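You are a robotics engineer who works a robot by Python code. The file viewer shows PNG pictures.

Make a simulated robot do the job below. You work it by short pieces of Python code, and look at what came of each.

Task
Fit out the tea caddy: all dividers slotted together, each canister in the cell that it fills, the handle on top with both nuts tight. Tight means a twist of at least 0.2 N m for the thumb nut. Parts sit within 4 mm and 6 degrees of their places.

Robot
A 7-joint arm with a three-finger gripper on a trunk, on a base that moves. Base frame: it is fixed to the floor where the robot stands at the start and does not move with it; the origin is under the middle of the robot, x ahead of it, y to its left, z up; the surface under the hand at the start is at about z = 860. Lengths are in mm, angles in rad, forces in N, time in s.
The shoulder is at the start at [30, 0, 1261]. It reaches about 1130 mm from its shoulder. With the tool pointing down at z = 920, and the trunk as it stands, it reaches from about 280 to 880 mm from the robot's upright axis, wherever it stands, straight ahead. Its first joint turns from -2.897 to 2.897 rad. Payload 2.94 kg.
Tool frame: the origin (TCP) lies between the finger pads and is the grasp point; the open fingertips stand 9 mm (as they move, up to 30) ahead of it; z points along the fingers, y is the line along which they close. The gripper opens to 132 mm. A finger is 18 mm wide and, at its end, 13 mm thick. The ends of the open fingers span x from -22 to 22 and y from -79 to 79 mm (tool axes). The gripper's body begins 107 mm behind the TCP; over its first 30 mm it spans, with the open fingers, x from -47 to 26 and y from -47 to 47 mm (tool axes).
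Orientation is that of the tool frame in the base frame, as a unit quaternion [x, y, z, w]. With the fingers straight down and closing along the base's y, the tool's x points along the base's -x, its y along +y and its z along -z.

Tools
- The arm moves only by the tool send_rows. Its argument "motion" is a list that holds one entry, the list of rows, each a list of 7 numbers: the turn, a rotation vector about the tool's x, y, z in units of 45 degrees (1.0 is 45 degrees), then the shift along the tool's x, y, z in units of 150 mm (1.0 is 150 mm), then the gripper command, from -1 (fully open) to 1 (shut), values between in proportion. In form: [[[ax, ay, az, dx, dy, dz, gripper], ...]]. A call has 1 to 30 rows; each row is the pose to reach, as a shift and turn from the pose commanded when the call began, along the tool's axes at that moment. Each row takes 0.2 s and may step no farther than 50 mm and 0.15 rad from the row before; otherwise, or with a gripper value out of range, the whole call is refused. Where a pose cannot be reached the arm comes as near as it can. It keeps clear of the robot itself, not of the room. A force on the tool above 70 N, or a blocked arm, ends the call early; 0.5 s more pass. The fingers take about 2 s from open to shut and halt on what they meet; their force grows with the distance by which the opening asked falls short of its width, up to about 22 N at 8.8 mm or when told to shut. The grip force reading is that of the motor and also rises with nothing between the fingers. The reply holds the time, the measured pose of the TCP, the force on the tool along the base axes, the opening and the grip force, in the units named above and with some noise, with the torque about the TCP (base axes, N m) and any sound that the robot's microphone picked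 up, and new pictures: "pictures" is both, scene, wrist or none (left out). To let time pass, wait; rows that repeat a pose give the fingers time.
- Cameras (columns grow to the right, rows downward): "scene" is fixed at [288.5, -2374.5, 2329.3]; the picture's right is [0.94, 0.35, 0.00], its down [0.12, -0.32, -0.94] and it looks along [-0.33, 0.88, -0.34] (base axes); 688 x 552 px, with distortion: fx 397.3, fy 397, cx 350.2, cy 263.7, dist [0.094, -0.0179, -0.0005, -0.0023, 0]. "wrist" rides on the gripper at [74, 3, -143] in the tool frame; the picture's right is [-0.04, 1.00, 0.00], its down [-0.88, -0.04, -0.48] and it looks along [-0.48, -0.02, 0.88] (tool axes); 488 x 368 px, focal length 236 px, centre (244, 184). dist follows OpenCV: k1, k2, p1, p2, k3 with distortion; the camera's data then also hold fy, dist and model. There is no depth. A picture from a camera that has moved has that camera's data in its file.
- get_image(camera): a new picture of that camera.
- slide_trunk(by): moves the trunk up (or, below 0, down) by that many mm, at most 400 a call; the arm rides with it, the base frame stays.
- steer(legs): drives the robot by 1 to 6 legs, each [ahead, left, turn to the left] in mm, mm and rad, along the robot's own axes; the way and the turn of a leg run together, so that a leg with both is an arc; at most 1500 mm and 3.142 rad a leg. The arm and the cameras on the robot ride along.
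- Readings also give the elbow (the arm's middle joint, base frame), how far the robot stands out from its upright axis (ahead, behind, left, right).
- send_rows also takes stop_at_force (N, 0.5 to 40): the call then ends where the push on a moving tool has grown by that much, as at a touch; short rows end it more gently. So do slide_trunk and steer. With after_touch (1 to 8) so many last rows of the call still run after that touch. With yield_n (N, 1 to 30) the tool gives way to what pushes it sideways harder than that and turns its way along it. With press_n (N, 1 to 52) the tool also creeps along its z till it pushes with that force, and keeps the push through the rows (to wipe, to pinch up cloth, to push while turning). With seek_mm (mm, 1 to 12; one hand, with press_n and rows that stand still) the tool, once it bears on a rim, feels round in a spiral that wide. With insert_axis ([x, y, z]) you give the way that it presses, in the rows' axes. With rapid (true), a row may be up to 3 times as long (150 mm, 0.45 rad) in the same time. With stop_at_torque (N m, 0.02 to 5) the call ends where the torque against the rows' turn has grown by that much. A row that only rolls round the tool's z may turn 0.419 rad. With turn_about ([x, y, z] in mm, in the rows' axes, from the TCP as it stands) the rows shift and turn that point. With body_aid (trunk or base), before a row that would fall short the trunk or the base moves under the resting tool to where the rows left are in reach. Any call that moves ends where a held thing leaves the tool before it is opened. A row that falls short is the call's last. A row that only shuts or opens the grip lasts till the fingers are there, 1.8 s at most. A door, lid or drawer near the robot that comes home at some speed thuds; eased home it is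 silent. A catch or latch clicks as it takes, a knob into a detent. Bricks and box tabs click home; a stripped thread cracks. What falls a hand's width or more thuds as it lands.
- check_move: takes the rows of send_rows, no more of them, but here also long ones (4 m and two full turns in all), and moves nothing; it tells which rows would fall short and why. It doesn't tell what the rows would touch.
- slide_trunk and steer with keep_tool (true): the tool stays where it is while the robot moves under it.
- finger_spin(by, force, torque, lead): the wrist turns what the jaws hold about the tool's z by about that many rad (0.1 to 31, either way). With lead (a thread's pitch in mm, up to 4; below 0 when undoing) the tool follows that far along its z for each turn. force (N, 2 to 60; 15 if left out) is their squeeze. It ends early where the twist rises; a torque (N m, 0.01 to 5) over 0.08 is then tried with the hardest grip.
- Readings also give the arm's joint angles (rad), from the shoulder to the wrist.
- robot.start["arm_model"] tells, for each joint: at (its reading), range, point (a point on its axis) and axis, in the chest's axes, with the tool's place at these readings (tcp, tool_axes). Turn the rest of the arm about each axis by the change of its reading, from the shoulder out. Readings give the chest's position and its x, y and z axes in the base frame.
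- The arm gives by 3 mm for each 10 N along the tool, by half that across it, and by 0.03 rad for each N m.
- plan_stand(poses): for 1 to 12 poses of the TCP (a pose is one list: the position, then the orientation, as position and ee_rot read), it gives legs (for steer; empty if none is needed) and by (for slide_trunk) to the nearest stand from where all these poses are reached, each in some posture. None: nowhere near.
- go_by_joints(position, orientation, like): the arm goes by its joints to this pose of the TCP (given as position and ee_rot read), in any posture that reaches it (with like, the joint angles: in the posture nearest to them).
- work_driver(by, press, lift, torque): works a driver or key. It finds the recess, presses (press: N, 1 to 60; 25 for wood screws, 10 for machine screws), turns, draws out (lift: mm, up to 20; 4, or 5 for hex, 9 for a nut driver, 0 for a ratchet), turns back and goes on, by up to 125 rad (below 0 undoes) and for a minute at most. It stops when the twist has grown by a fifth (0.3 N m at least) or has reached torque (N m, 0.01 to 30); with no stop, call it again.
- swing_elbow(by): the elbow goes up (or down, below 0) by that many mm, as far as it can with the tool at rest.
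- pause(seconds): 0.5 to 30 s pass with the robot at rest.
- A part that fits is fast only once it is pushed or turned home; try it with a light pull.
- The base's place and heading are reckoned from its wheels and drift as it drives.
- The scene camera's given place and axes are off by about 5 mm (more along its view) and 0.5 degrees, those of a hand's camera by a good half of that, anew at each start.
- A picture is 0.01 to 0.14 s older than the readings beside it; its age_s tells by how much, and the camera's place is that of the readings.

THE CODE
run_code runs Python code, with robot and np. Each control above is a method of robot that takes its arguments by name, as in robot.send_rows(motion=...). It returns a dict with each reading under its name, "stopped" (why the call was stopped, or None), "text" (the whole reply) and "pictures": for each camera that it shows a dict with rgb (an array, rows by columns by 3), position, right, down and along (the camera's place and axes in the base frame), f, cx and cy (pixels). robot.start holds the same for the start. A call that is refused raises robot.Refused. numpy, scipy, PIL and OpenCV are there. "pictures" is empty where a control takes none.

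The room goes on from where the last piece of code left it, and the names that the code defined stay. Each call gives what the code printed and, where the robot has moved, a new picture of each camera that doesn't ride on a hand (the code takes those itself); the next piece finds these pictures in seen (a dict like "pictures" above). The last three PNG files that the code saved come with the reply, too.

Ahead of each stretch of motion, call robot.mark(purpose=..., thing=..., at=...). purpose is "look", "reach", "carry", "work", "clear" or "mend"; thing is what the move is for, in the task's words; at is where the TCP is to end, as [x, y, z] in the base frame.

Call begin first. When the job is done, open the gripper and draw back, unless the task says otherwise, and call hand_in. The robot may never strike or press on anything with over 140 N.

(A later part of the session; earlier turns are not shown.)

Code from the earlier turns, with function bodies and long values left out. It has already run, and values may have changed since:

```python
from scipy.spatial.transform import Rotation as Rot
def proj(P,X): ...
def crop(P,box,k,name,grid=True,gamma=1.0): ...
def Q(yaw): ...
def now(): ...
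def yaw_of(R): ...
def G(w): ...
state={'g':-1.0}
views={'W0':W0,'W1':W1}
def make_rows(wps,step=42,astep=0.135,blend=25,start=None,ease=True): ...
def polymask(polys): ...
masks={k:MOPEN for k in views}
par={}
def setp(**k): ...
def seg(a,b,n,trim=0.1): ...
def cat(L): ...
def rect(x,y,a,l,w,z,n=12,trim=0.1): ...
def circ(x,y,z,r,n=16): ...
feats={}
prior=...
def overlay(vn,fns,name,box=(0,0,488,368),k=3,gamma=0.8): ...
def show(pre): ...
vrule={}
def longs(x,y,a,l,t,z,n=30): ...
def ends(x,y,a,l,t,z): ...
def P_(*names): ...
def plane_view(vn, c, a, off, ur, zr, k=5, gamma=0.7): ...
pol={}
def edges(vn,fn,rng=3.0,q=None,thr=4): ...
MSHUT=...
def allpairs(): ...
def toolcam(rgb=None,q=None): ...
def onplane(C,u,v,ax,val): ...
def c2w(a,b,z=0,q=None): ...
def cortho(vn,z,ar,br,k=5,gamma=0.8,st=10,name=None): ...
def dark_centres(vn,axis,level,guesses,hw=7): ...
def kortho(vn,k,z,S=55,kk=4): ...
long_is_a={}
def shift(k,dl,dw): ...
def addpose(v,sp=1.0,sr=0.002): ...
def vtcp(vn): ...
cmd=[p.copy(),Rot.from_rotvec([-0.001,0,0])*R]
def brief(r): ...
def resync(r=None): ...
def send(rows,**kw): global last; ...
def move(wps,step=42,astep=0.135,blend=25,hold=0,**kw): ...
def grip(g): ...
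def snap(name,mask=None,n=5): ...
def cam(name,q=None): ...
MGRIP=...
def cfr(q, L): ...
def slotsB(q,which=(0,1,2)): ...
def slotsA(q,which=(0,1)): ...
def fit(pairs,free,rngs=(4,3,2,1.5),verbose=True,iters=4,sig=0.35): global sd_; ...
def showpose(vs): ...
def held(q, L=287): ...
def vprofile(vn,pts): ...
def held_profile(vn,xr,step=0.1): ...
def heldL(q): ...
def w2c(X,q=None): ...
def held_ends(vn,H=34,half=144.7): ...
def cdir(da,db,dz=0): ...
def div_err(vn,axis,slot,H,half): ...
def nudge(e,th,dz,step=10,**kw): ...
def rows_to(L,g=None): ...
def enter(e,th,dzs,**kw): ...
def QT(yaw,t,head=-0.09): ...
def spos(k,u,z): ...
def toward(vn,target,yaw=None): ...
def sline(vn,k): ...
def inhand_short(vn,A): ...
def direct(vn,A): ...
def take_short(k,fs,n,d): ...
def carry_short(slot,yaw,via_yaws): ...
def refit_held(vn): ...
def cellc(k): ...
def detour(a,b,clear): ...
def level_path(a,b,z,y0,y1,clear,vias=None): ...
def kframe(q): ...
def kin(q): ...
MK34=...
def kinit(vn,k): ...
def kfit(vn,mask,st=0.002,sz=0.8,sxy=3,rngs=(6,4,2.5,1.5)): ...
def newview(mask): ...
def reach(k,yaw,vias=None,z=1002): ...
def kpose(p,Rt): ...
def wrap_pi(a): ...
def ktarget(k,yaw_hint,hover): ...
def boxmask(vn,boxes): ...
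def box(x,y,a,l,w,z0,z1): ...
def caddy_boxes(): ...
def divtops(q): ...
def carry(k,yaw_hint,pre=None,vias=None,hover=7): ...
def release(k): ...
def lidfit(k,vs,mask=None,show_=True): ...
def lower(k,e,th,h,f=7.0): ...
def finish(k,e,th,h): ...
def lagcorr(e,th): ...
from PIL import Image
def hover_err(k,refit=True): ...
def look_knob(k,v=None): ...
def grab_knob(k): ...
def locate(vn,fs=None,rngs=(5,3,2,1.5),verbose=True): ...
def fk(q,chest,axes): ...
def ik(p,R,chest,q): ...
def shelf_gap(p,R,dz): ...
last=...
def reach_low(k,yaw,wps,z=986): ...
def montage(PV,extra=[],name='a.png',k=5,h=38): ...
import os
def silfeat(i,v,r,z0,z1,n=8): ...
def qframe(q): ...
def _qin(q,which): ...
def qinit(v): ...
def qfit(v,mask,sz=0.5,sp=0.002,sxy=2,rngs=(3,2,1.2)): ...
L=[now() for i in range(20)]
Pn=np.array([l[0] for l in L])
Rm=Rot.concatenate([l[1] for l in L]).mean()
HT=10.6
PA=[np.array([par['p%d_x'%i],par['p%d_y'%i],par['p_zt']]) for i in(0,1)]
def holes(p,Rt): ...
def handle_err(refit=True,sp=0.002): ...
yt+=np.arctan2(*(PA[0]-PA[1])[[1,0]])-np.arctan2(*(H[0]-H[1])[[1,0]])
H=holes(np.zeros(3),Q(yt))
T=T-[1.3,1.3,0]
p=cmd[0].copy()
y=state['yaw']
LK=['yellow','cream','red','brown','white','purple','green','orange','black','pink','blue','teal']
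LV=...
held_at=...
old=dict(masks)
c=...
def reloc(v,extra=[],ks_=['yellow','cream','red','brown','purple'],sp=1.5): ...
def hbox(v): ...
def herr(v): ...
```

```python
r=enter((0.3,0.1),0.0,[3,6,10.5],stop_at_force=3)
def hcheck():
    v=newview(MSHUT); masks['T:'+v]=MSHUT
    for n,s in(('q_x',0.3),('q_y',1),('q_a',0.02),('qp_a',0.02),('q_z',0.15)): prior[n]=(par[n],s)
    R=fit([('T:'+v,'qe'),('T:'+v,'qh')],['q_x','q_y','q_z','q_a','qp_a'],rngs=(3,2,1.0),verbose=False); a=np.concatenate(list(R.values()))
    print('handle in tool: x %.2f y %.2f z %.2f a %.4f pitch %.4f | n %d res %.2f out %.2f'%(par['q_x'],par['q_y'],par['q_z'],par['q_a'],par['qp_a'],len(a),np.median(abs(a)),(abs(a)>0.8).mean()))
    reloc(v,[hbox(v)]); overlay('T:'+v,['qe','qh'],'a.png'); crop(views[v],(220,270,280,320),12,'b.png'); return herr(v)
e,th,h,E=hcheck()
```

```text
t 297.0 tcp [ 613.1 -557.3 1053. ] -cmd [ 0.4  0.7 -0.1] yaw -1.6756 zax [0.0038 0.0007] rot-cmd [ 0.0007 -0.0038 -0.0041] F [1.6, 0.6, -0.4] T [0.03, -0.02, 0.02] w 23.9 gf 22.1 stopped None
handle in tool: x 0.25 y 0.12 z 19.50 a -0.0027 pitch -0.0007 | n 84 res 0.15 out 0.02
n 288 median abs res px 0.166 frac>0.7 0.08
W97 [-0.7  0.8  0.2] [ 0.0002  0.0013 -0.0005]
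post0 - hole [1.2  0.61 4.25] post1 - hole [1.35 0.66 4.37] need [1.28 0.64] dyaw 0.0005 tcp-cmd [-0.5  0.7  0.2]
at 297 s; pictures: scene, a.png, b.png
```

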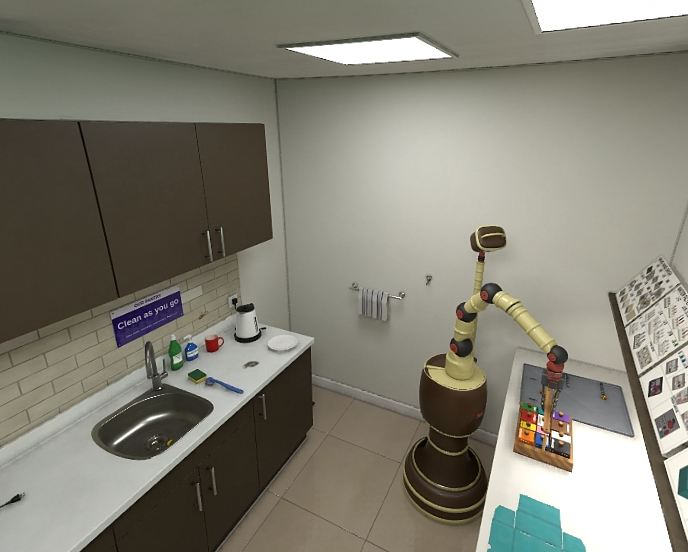

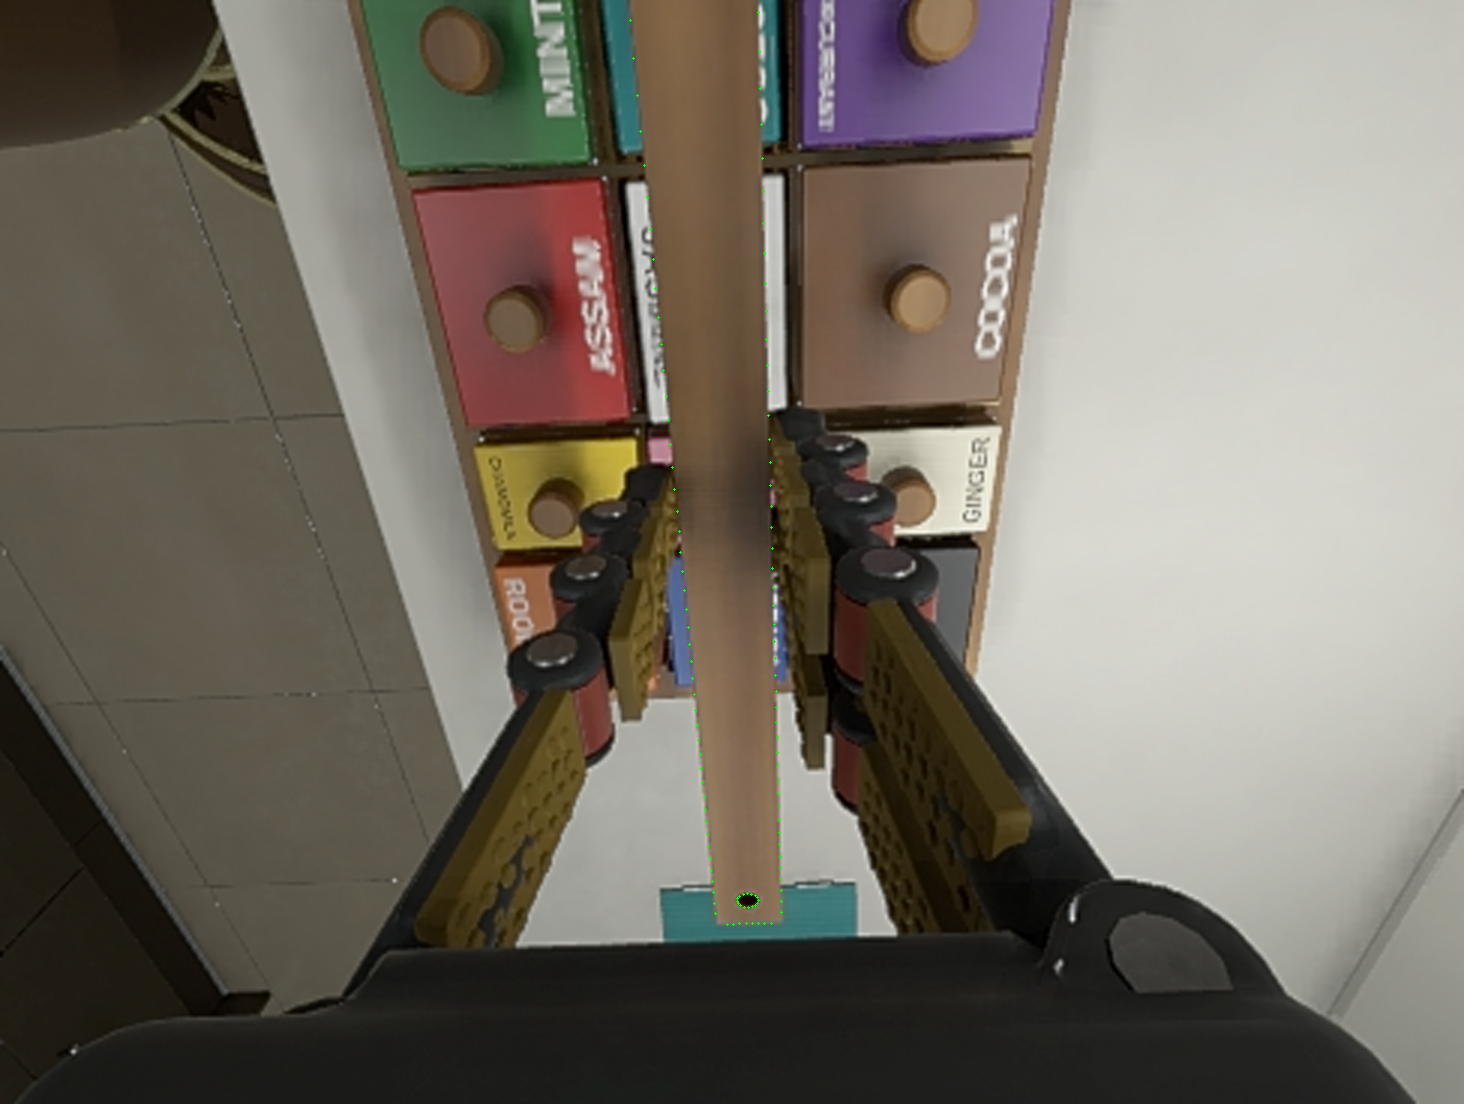

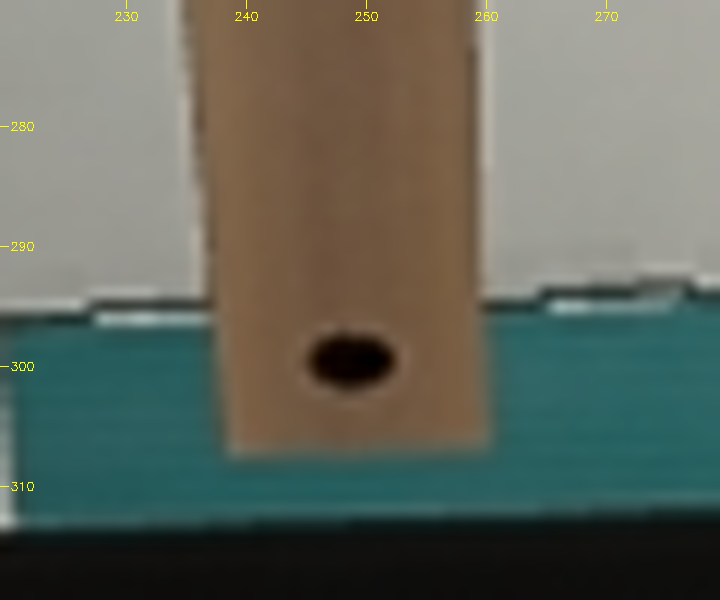

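```python
D=(par['p_zt']-par['p_zs'])+h; print(D)
r=enter((0.7,0.3),0.0,[5,12,18,D+0.3],stop_at_force=6)
e,th,h,E=hcheck()
```

```text
22.794839811683687
t 298.2 tcp [ 612.7 -556.8 1033.1] -cmd [-0.7  1.   3.1] yaw -1.6749 zax [ 0.001  -0.0028] rot-cmd [-0.0028 -0.001  -0.0034] F [-0.7, -0.9, 1.4] T [0.19, 0.0, 0.03] w 23.9 gf 21.9 stopped None
handle in tool: x 0.28 y 0.13 z 19.53 a -0.0016 pitch 0.0036 | n 82 res 0.17 out 0.05
n 285 median abs res px 0.166 frac>0.7 0.12
W98 [ 0.6  0.7 -1.5] [-0.0003  0.0004 -0.0008]
post0 - hole [ 0.35  0.33 25.83] post1 - hole [ 0.73  0.38 26.02] need [0.54 0.36] dyaw 0.0012 tcp-cmd [-0.4  0.7  1.7]
at 298 s; pictures: scene, a.png, b.png
```

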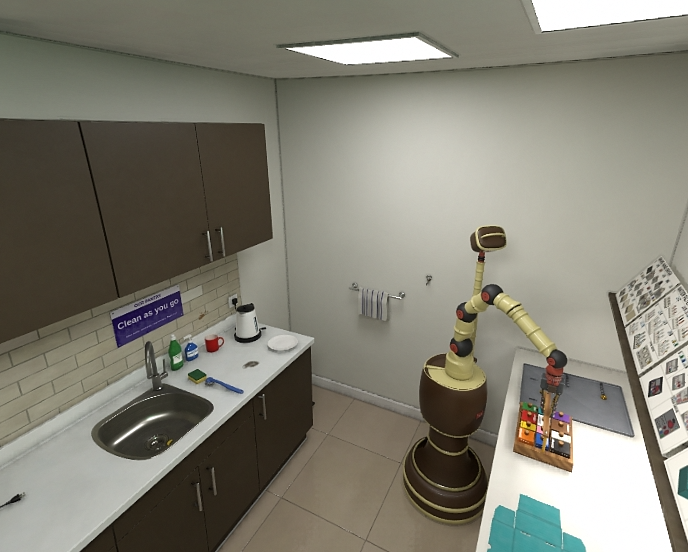

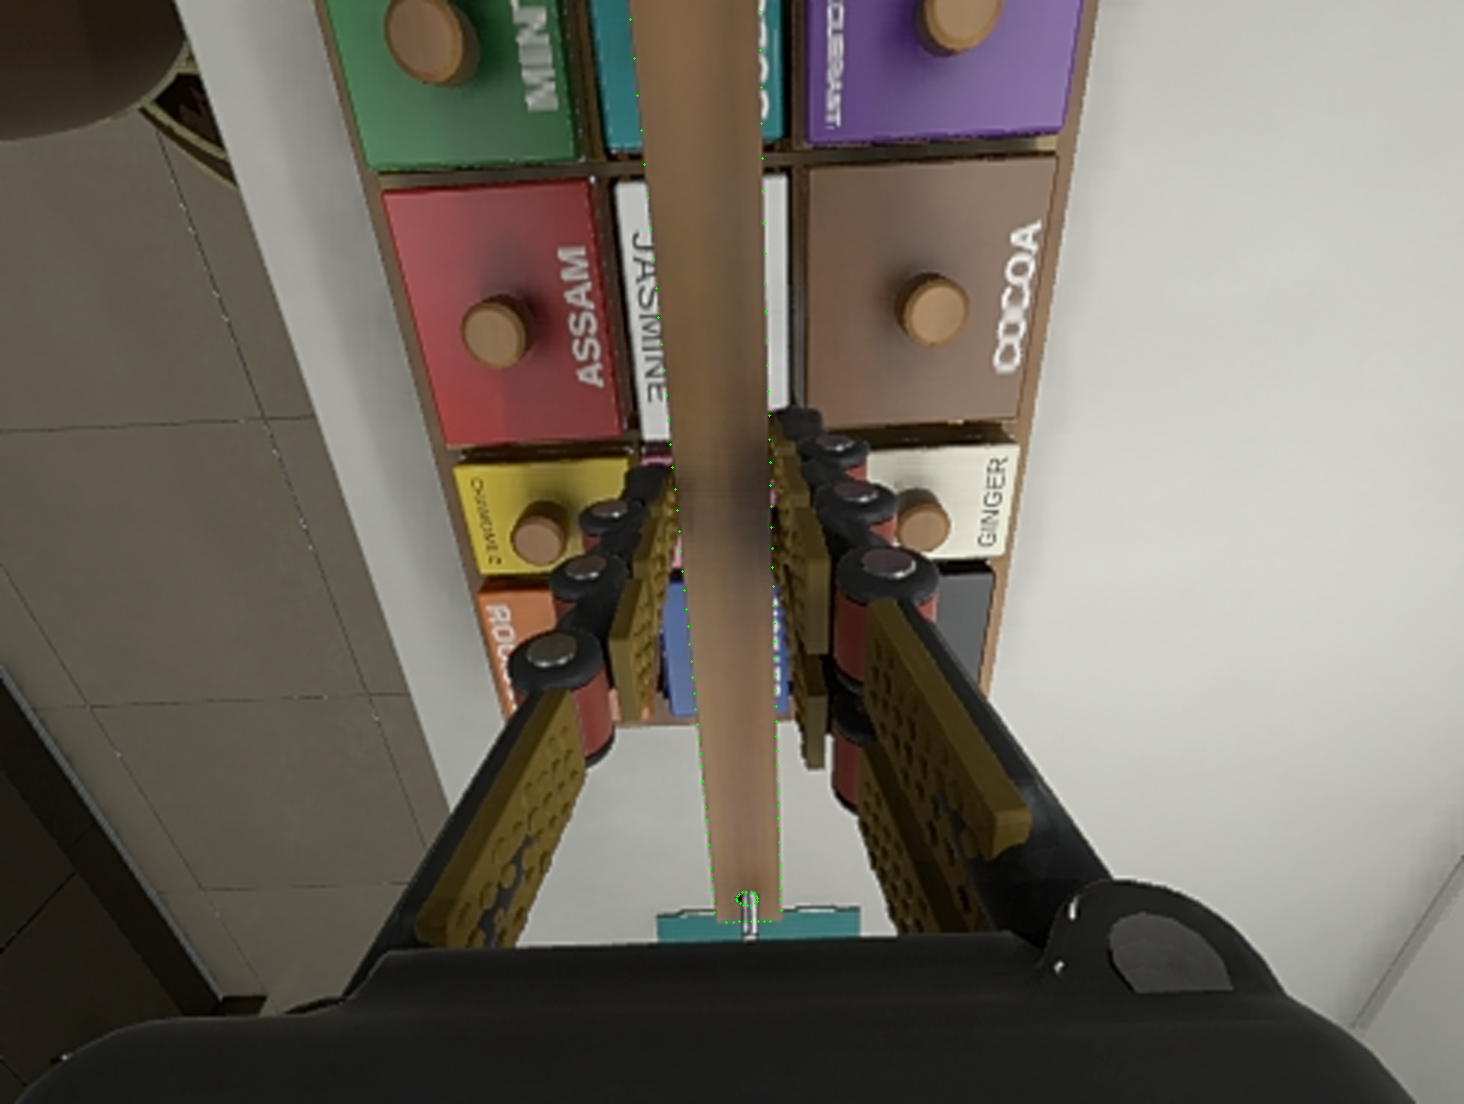

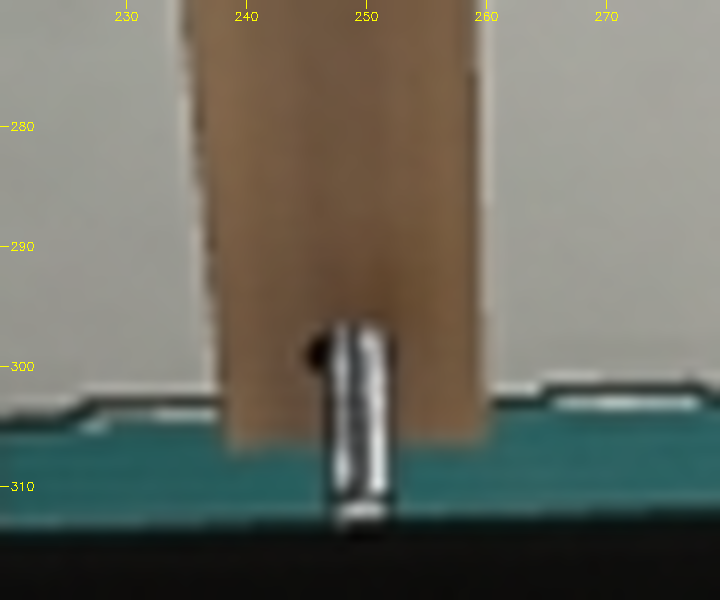

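```python
NV={'n1':['W59','W74','W81','W86','W89','W71'],'n2':['W84','W85','W90','W91','W87','W74']}
old=dict(masks)
for v in set(sum(NV.values(),[])): masks[v]=MK34|MSHUT
R=fit([(v,f) for n in NV for v in NV[n] for f in(n,n+'h')],['n1_x','n1_y','n2_x','n2_y','n_z','n_r','n_h'],rngs=(2.5,1.5,1.2)); masks.update(old)
print({k:round(par[k],2) for k in['n1_x','n1_y','n2_x','n2_y','n_z','n_r','n_h']})
robot.mark(purpose='clear',thing='handle',at=[613,-557,1070])
grip(G(42))
p=cmd[0].copy(); y=state['yaw']; yn=-0.1; T=np.array([par['n1_x'],par['n1_y'],903.5])-[2.0,1.5,0]
robot.mark(purpose='reach',thing='thumb nut',at=[round(T[0]),round(T[1]),898])
move([([p[0],p[1],1072],y),([628,-365,1070],-0.9),([T[0],T[1]-8,950],yn),([T[0],T[1],925],yn),(T,yn)],step=42,astep=0.14,blend=14)
state['yaw']=yn
v=newview(MK34); overlay(v,['n1','n1h'],'a.png'); overlay(v,['n1','n1h'],'b.png',(200,120,290,210),10)
```

```text
n 186 median abs res px 0.287 frac>0.7 0.16
{'n1_x': 634.39, 'n1_y': -194.46, 'n2_x': 937.59, 'n2_y': -112.25, 'n_z': 877.02, 'n_r': 12.85, 'n_h': 3.08}
t 299.0 tcp [ 613.6 -555.9 1030.5] -cmd [0.1 1.9 0.6] yaw -1.6749 zax [-0.0006 -0.0022] rot-cmd [-0.0022  0.0006 -0.0034] F [-0.4, 1.2, 0.1] T [-0.02, -0.01, 0.03] w 42.4 gf 0.2 stopped None
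    ['mean force: [-0.06, -0.3, 1.04]']
t 302.5 tcp [ 635.1 -195.1  903. ] -cmd [ 2.8  0.8 -0.5] yaw -0.1039 zax [ 0.0002 -0.0055] rot-cmd [-0.0055 -0.0002 -0.004 ] F [-0.3, 0.7, -0.4] T [0.04, -0.05, 0.01] w 42.4 gf 0.0 stopped None
at 303 s; pictures: scene, a.png, b.png
```

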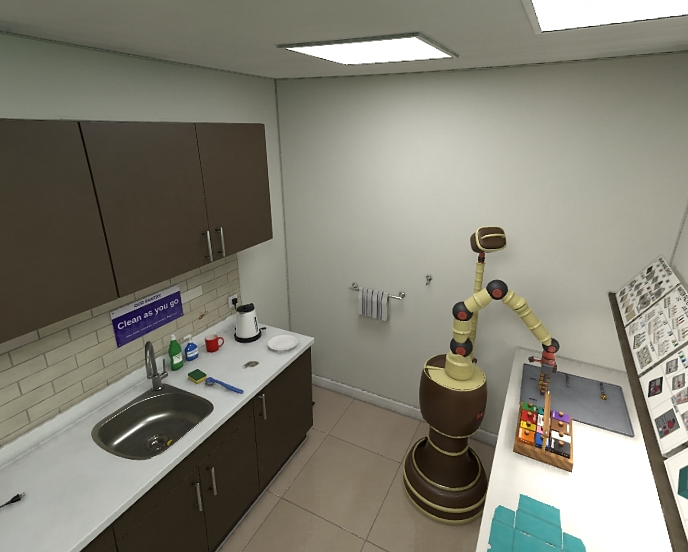

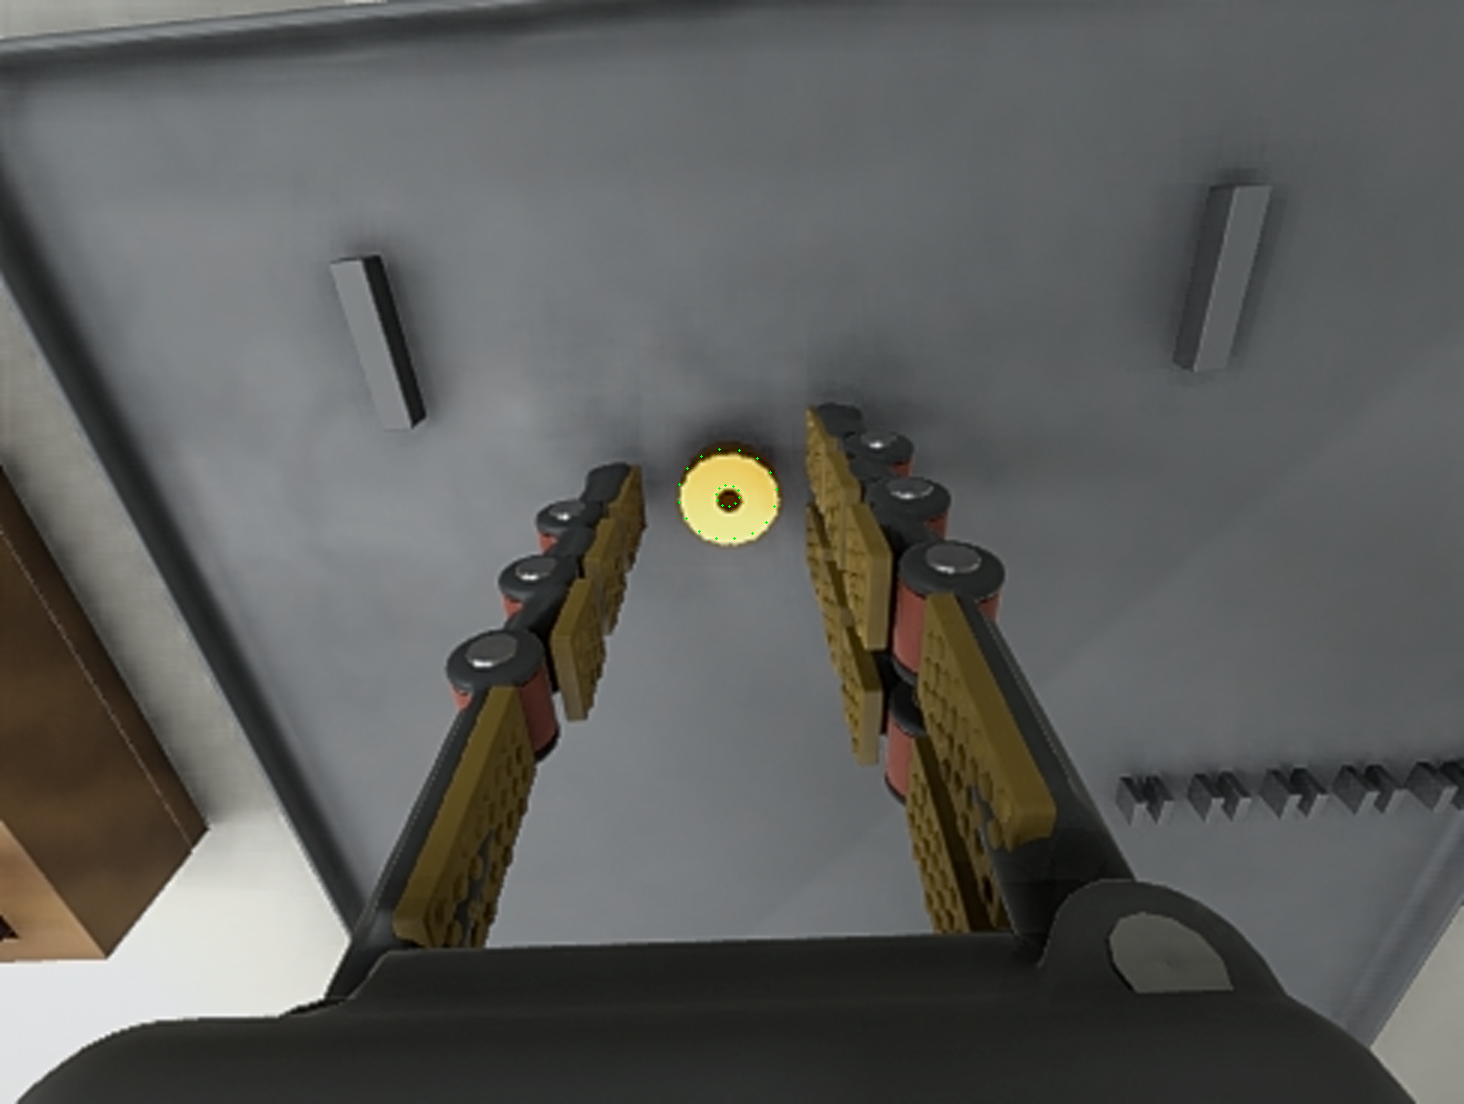

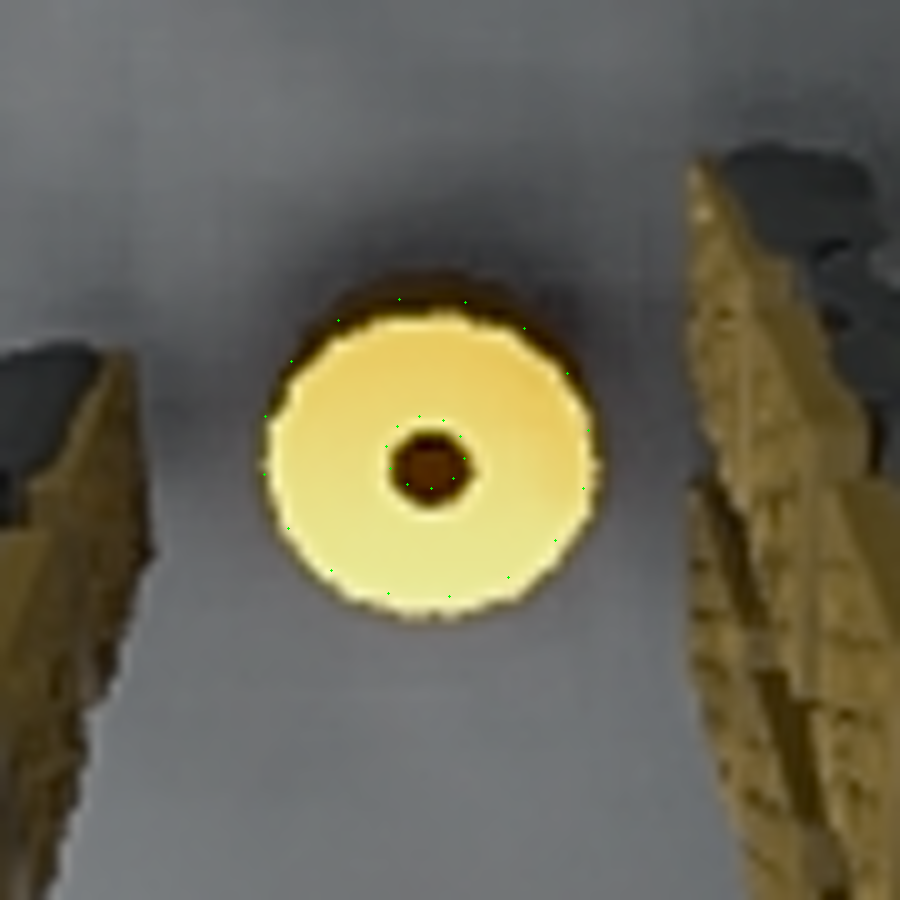

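```python
feats['uT']=lambda q: circ(q['u_x'],q['u_y'],q['u_z'],q['u_r'],32); feats['uH']=lambda q: circ(q['u_x'],q['u_y'],q['u_z'],q['u_h'],16)
pol['uT']=[1,1,0]; pol['uH']=[-1,-1,0]; setp(u_r=12.7,u_h=3.1)
def uinit(v,n):
    p,Rt=vtcp(v); c=Rt.inv().apply(np.array([par[n+'_x'],par[n+'_y'],877.4])-p); setp(u_x=c[0],u_y=c[1],u_z=c[2])
def ufit(v,mask,free=('u_x','u_y'),rngs=(4,2.5,1.5)):
    masks['T:'+v]=mask
    R=fit([('T:'+v,'uT'),('T:'+v,'uH')],list(free),rngs=rngs,verbose=False); a=np.concatenate(list(R.values()))
    print('nut in tool: x %.2f y %.2f z %.2f r %.2f h %.2f | n %d res %.2f'%(par['u_x'],par['u_y'],par['u_z'],par['u_r'],par['u_h'],len(a),np.median(abs(a))))
uinit(v,'n1'); ufit(v,MK34&MSHUT,('u_x','u_y','u_r','u_h')); print(vtcp(v)[0])
T_=[]
for n,vv in(('n2','W87'),('n2','W90'),('n2','W94'),('n1','W81'),('n1','W74'),('n1','W86'),('n1','W89'),('n2','W86')):
    u=proj(cam(vv),np.array([[par[n+'_x'],par[n+'_y'],872]]))[0]; x0=int(np.clip(u[0]-24,0,440)); y0=int(np.clip(u[1]-24,0,320))
    overlay(vv,[circ(par[n+'_x'],par[n+'_y'],877.4,12.7,24)[0],circ(par[n+'_x'],par[n+'_y'],865.3,12.7,24)[0]],'tmp.png',(x0,y0,x0+48,y0+48),8,gamma=0.6); T_.append(np.array(Image.open('tmp.png')))
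os.remove('tmp.png'); Image.fromarray(np.concatenate([np.concatenate(T_[:4],1),np.concatenate(T_[4:],1)],0)).save('a.png')
```

```text
nut in tool: x -0.99 y 1.38 z 26.67 r 12.83 h 3.21 | n 48 res 0.07
[ 634.57996687 -195.36146196  904.07963042]
at 303 s; pictures: a.png
```

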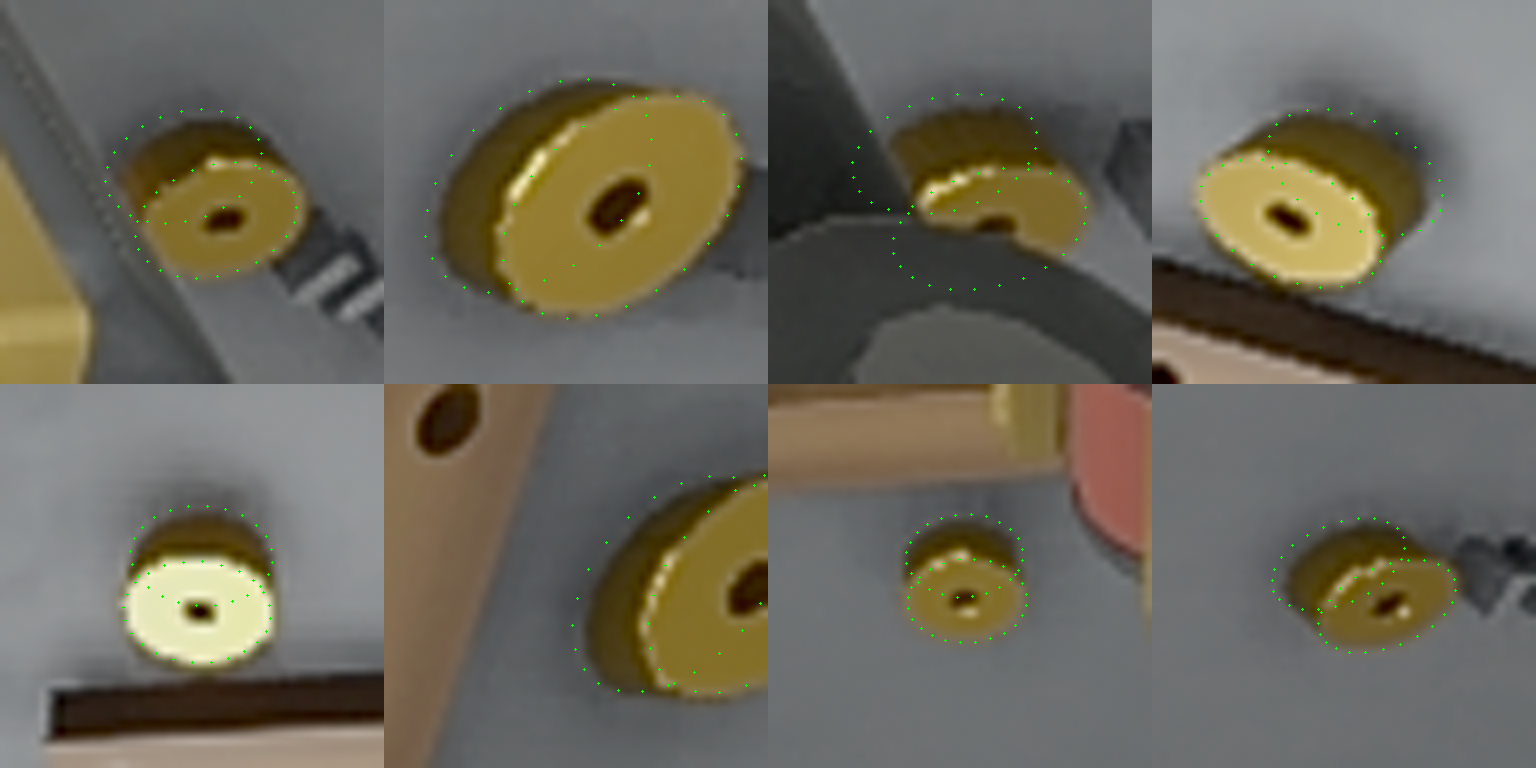

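```python
def grab_nut():
    d=np.array([par['u_x'],par['u_y']-0.45,par['u_z']-20.8]); print('shift',d.round(1)); g0=state['g']; row=[0,0,0,*map(float,d/150)]
    send([row+[g0],row+[G(33)],row+[1.0],row+[1.0],row+[1.0],row+[1.0]])
    v=newview(MSHUT); p,Rt=vtcp(v); setp(u_x=0,u_y=0.45,u_z=(p[2]+last['position'][2])/2-877.4)
    ufit(v,MGRIP*0); overlay('T:'+v,['uT','uH'],'b.png',(200,120,290,210),10); return v
v=grab_nut()
```

```text
shift [-1.   0.9  5.9]
t 304.6 tcp [ 636.3 -194.3  896.7] -cmd [ 2.8  0.8 -1. ] yaw -0.1043 zax [-0.0032 -0.006 ] rot-cmd [-0.006   0.0032 -0.0043] F [0.0, -0.4, 0.8] T [-0.01, -0.01, 0.0] w 24.2 gf 21.8 stopped None
    ['mean force: [-0.07, 0.25, 0.26]']
nut in tool: x 0.79 y 0.11 z 19.27 r 12.83 h 3.21 | n 48 res 0.07
at 305 s; pictures: scene, b.png
```

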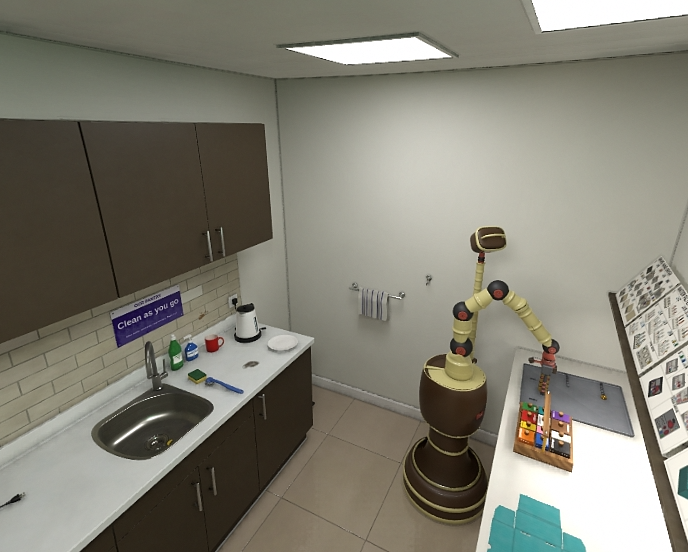

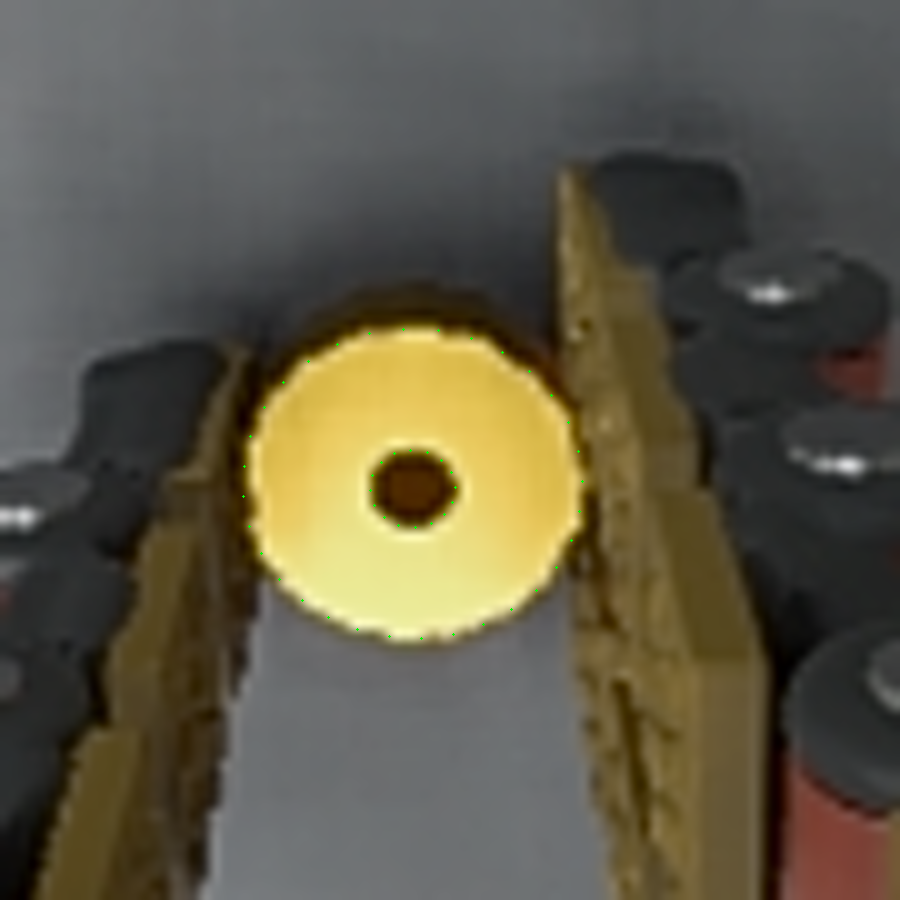

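```python
prior.pop('u_z',None); ufit(v,MGRIP*0,('u_x','u_y','u_z'),rngs=(1.5,1.2)); par['u_z']=(par['u_z']+19.5)/2; ufit(v,MGRIP*0,rngs=(1.5,1.2))
NT=12.1
def nutpos(p,Rt): return p+Rt.apply([par['u_x'],par['u_y'],par['u_z']+NT])
def nut_err(i,ks_,refit=True):
    v=newview(MSHUT)
    if refit: ufit(v,MGRIP*0,rngs=(2,1.2))
    p,Rt=vtcp(v); c=nutpos(p,Rt)
    hb=box(par['c_x'],par['c_y'],par['c_a'],27,334,1000,1013)
    masks[v]=MSHUT|MK34|boxmask(v,[hb,box(c[0],c[1],0,27,27,c[2],c[2]+13)]+caddy_boxes()[:2])
    ks=addpose(v,1.5,0.0012); prior[ks[2]]=(0,0.7)
    fit([(v,'coutD')]+[(v,'L'+k) for k in ks_],ks,rngs=(3,2,1.5,1.0)); showpose([v])
    p,Rt=vtcp(v); E=w2c(PA[i])[0]-w2c(nutpos(p,Rt))[0]
    print('stud - nut',E.round(2),'tcp-cmd',(p-cmd[0]).round(1),'zax',Rt.apply([0,0,1]).round(4))
    overlay(v,['cout','tip%d'%i,rect(par['c_x'],par['c_y'],par['c_a'],par['h_w'],par['h_l'],1012,30,0)[0]]+['L'+k for k in ks_],'a.png')
    return E,v
yn=state['yaw']; T=PA[0]-nutpos(np.zeros(3),Q(yn))+[0,0,5]; print(T)
robot.mark(purpose='carry',thing='thumb nut',at=[round(T[0]),round(T[1]),round(T[2]-6)])
T=T-[1.2,1.5,0]; p=cmd[0].copy(); Rn=Rot.from_rotvec([0.004,-0.001,0])*Q(yn)
move([(p+[0,0,30],yn),([631,-335,1085],Rn),([T[0],T[1],1085],Rn),(T,Rn)],step=40,blend=14)
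E,v=nut_err(0,['green','red','purple','brown'])
```

```text
nut in tool: x 0.63 y 0.10 z 19.62 r 12.83 h 3.21 | n 48 res 0.08
nut in tool: x 0.66 y 0.10 z 19.56 r 12.83 h 3.21 | n 48 res 0.08
[ 630.06495081 -404.37256052 1064.13552829]
t 307.1 tcp [ 630.6 -404.1 1065.6] -cmd [1.7 1.8 1.4] yaw -0.1019 zax [ 0.0005 -0.0019] rot-cmd [-0.0059  0.0005 -0.0019] F [0.3, 0.7, -0.6] T [-0.01, -0.02, 0.0] w 24.2 gf 22.2 stopped None
nut in tool: x 2.01 y 0.22 z 19.56 r 12.83 h 3.21 | n 48 res 0.31
n 264 median abs res px 0.241 frac>0.7 0.08
W101 [ 0.5  0.9 -0.1] [0.0001 0.0011 0.0003]
stud - nut [ 0.48 -0.49 -5.66] tcp-cmd [2.1 1.8 0.7] zax [-6.0e-04 -1.8e-03 -1.0e+00]
at 307 s; pictures: scene, a.png
```

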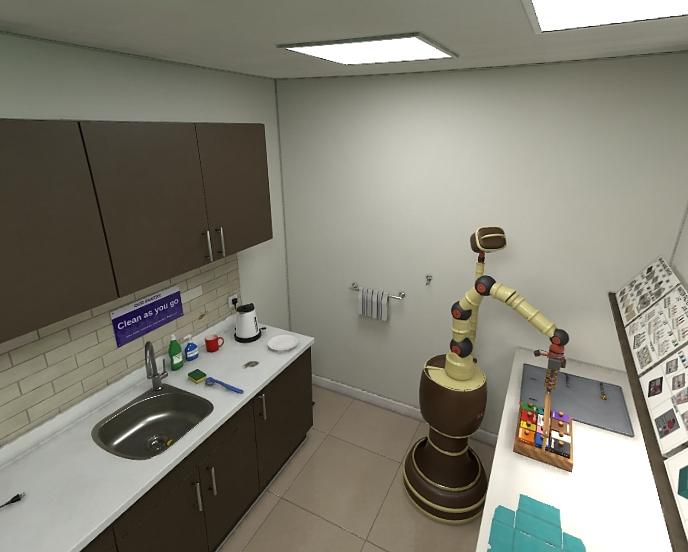

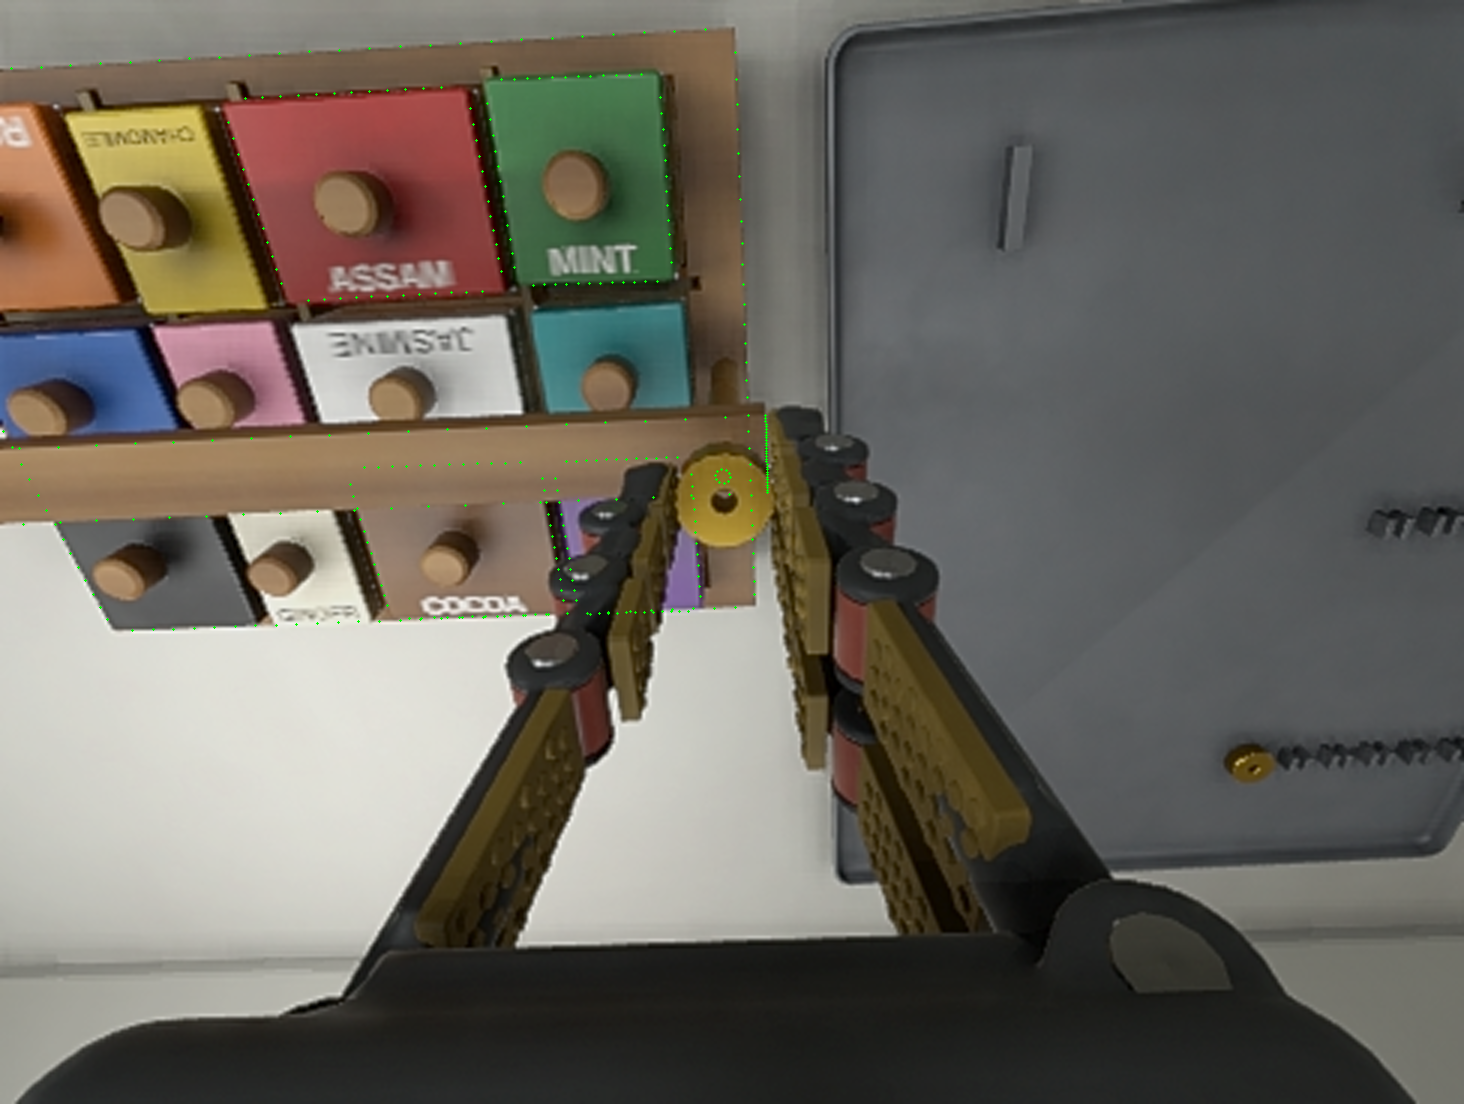

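```python
overlay('T:W101',['uT','uH'],'a.png',(215,135,275,195),12,gamma=0.7); overlay('T:W100',['uT','uH'],'b.png',(215,135,275,195),12,gamma=0.7)
Image.fromarray(np.concatenate([np.array(Image.open('b.png')),np.array(Image.open('a.png'))],1)).save('a.png'); os.remove('b.png')
```

```text
at 307 s; pictures: a.png
```

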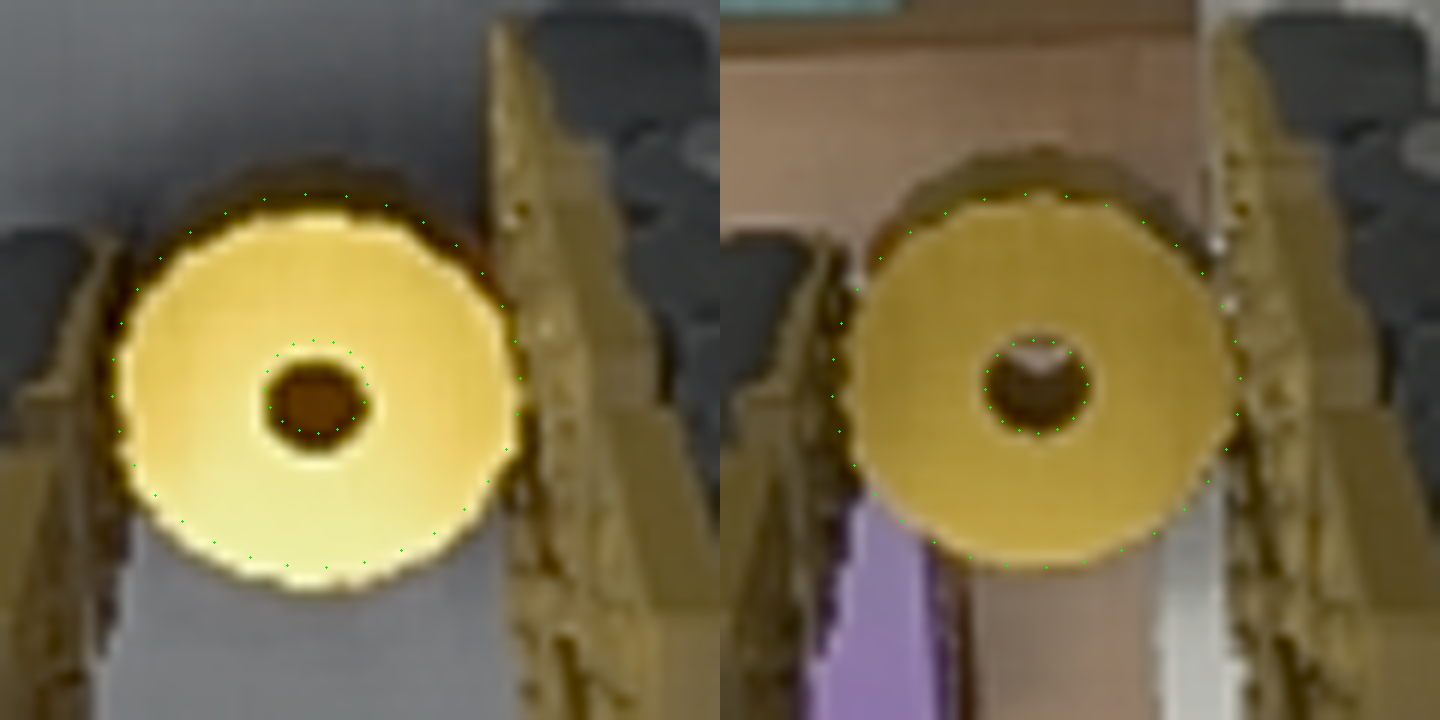

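```python
r=enter((0.2,-0.4),0.0,[1.5,3,4.2,5.2,6.1,7,7.9,8.8,9.7,10.6],stop_at_force=3)
E,v=nut_err(0,['green','red','purple','brown']); overlay('T:'+v,['uT','uH'],'b.png',(215,135,275,195),12,gamma=0.7)
```

```text
t 308.6 tcp [ 630.7 -405.1 1061.3] -cmd [1.7 1.2 7.8] yaw -0.1016 zax [-0.0019  0.0014] rot-cmd [-0.0026  0.0029 -0.0016] F [-0.3, 0.4, 0.5] T [-0.01, 0.04, 0.03] w 24.2 gf 21.4 stopped stopped in row 5: the force on the tool changed by as much as was asked; the commanded pose now lies on the row's line, as far along as the tool got
    ["stopped in row 5: the force on the tool changed by as much as was asked; the commanded pose now lies on the row's line, as far along as the tool got"]
nut in tool: x 2.02 y 0.19 z 19.56 r 12.83 h 3.21 | n 47 res 0.33
n 261 median abs res px 0.206 frac>0.7 0.13
W102 [ 1.3  0.3 -0.3] [-0.0003  0.0009 -0.0002]
stud - nut [-0.13  0.55 -2.18] tcp-cmd [ 0.9 -0.1 -0. ] zax [-0.0028  0.0011 -1.    ]
at 309 s; pictures: scene, a.png, b.png
```

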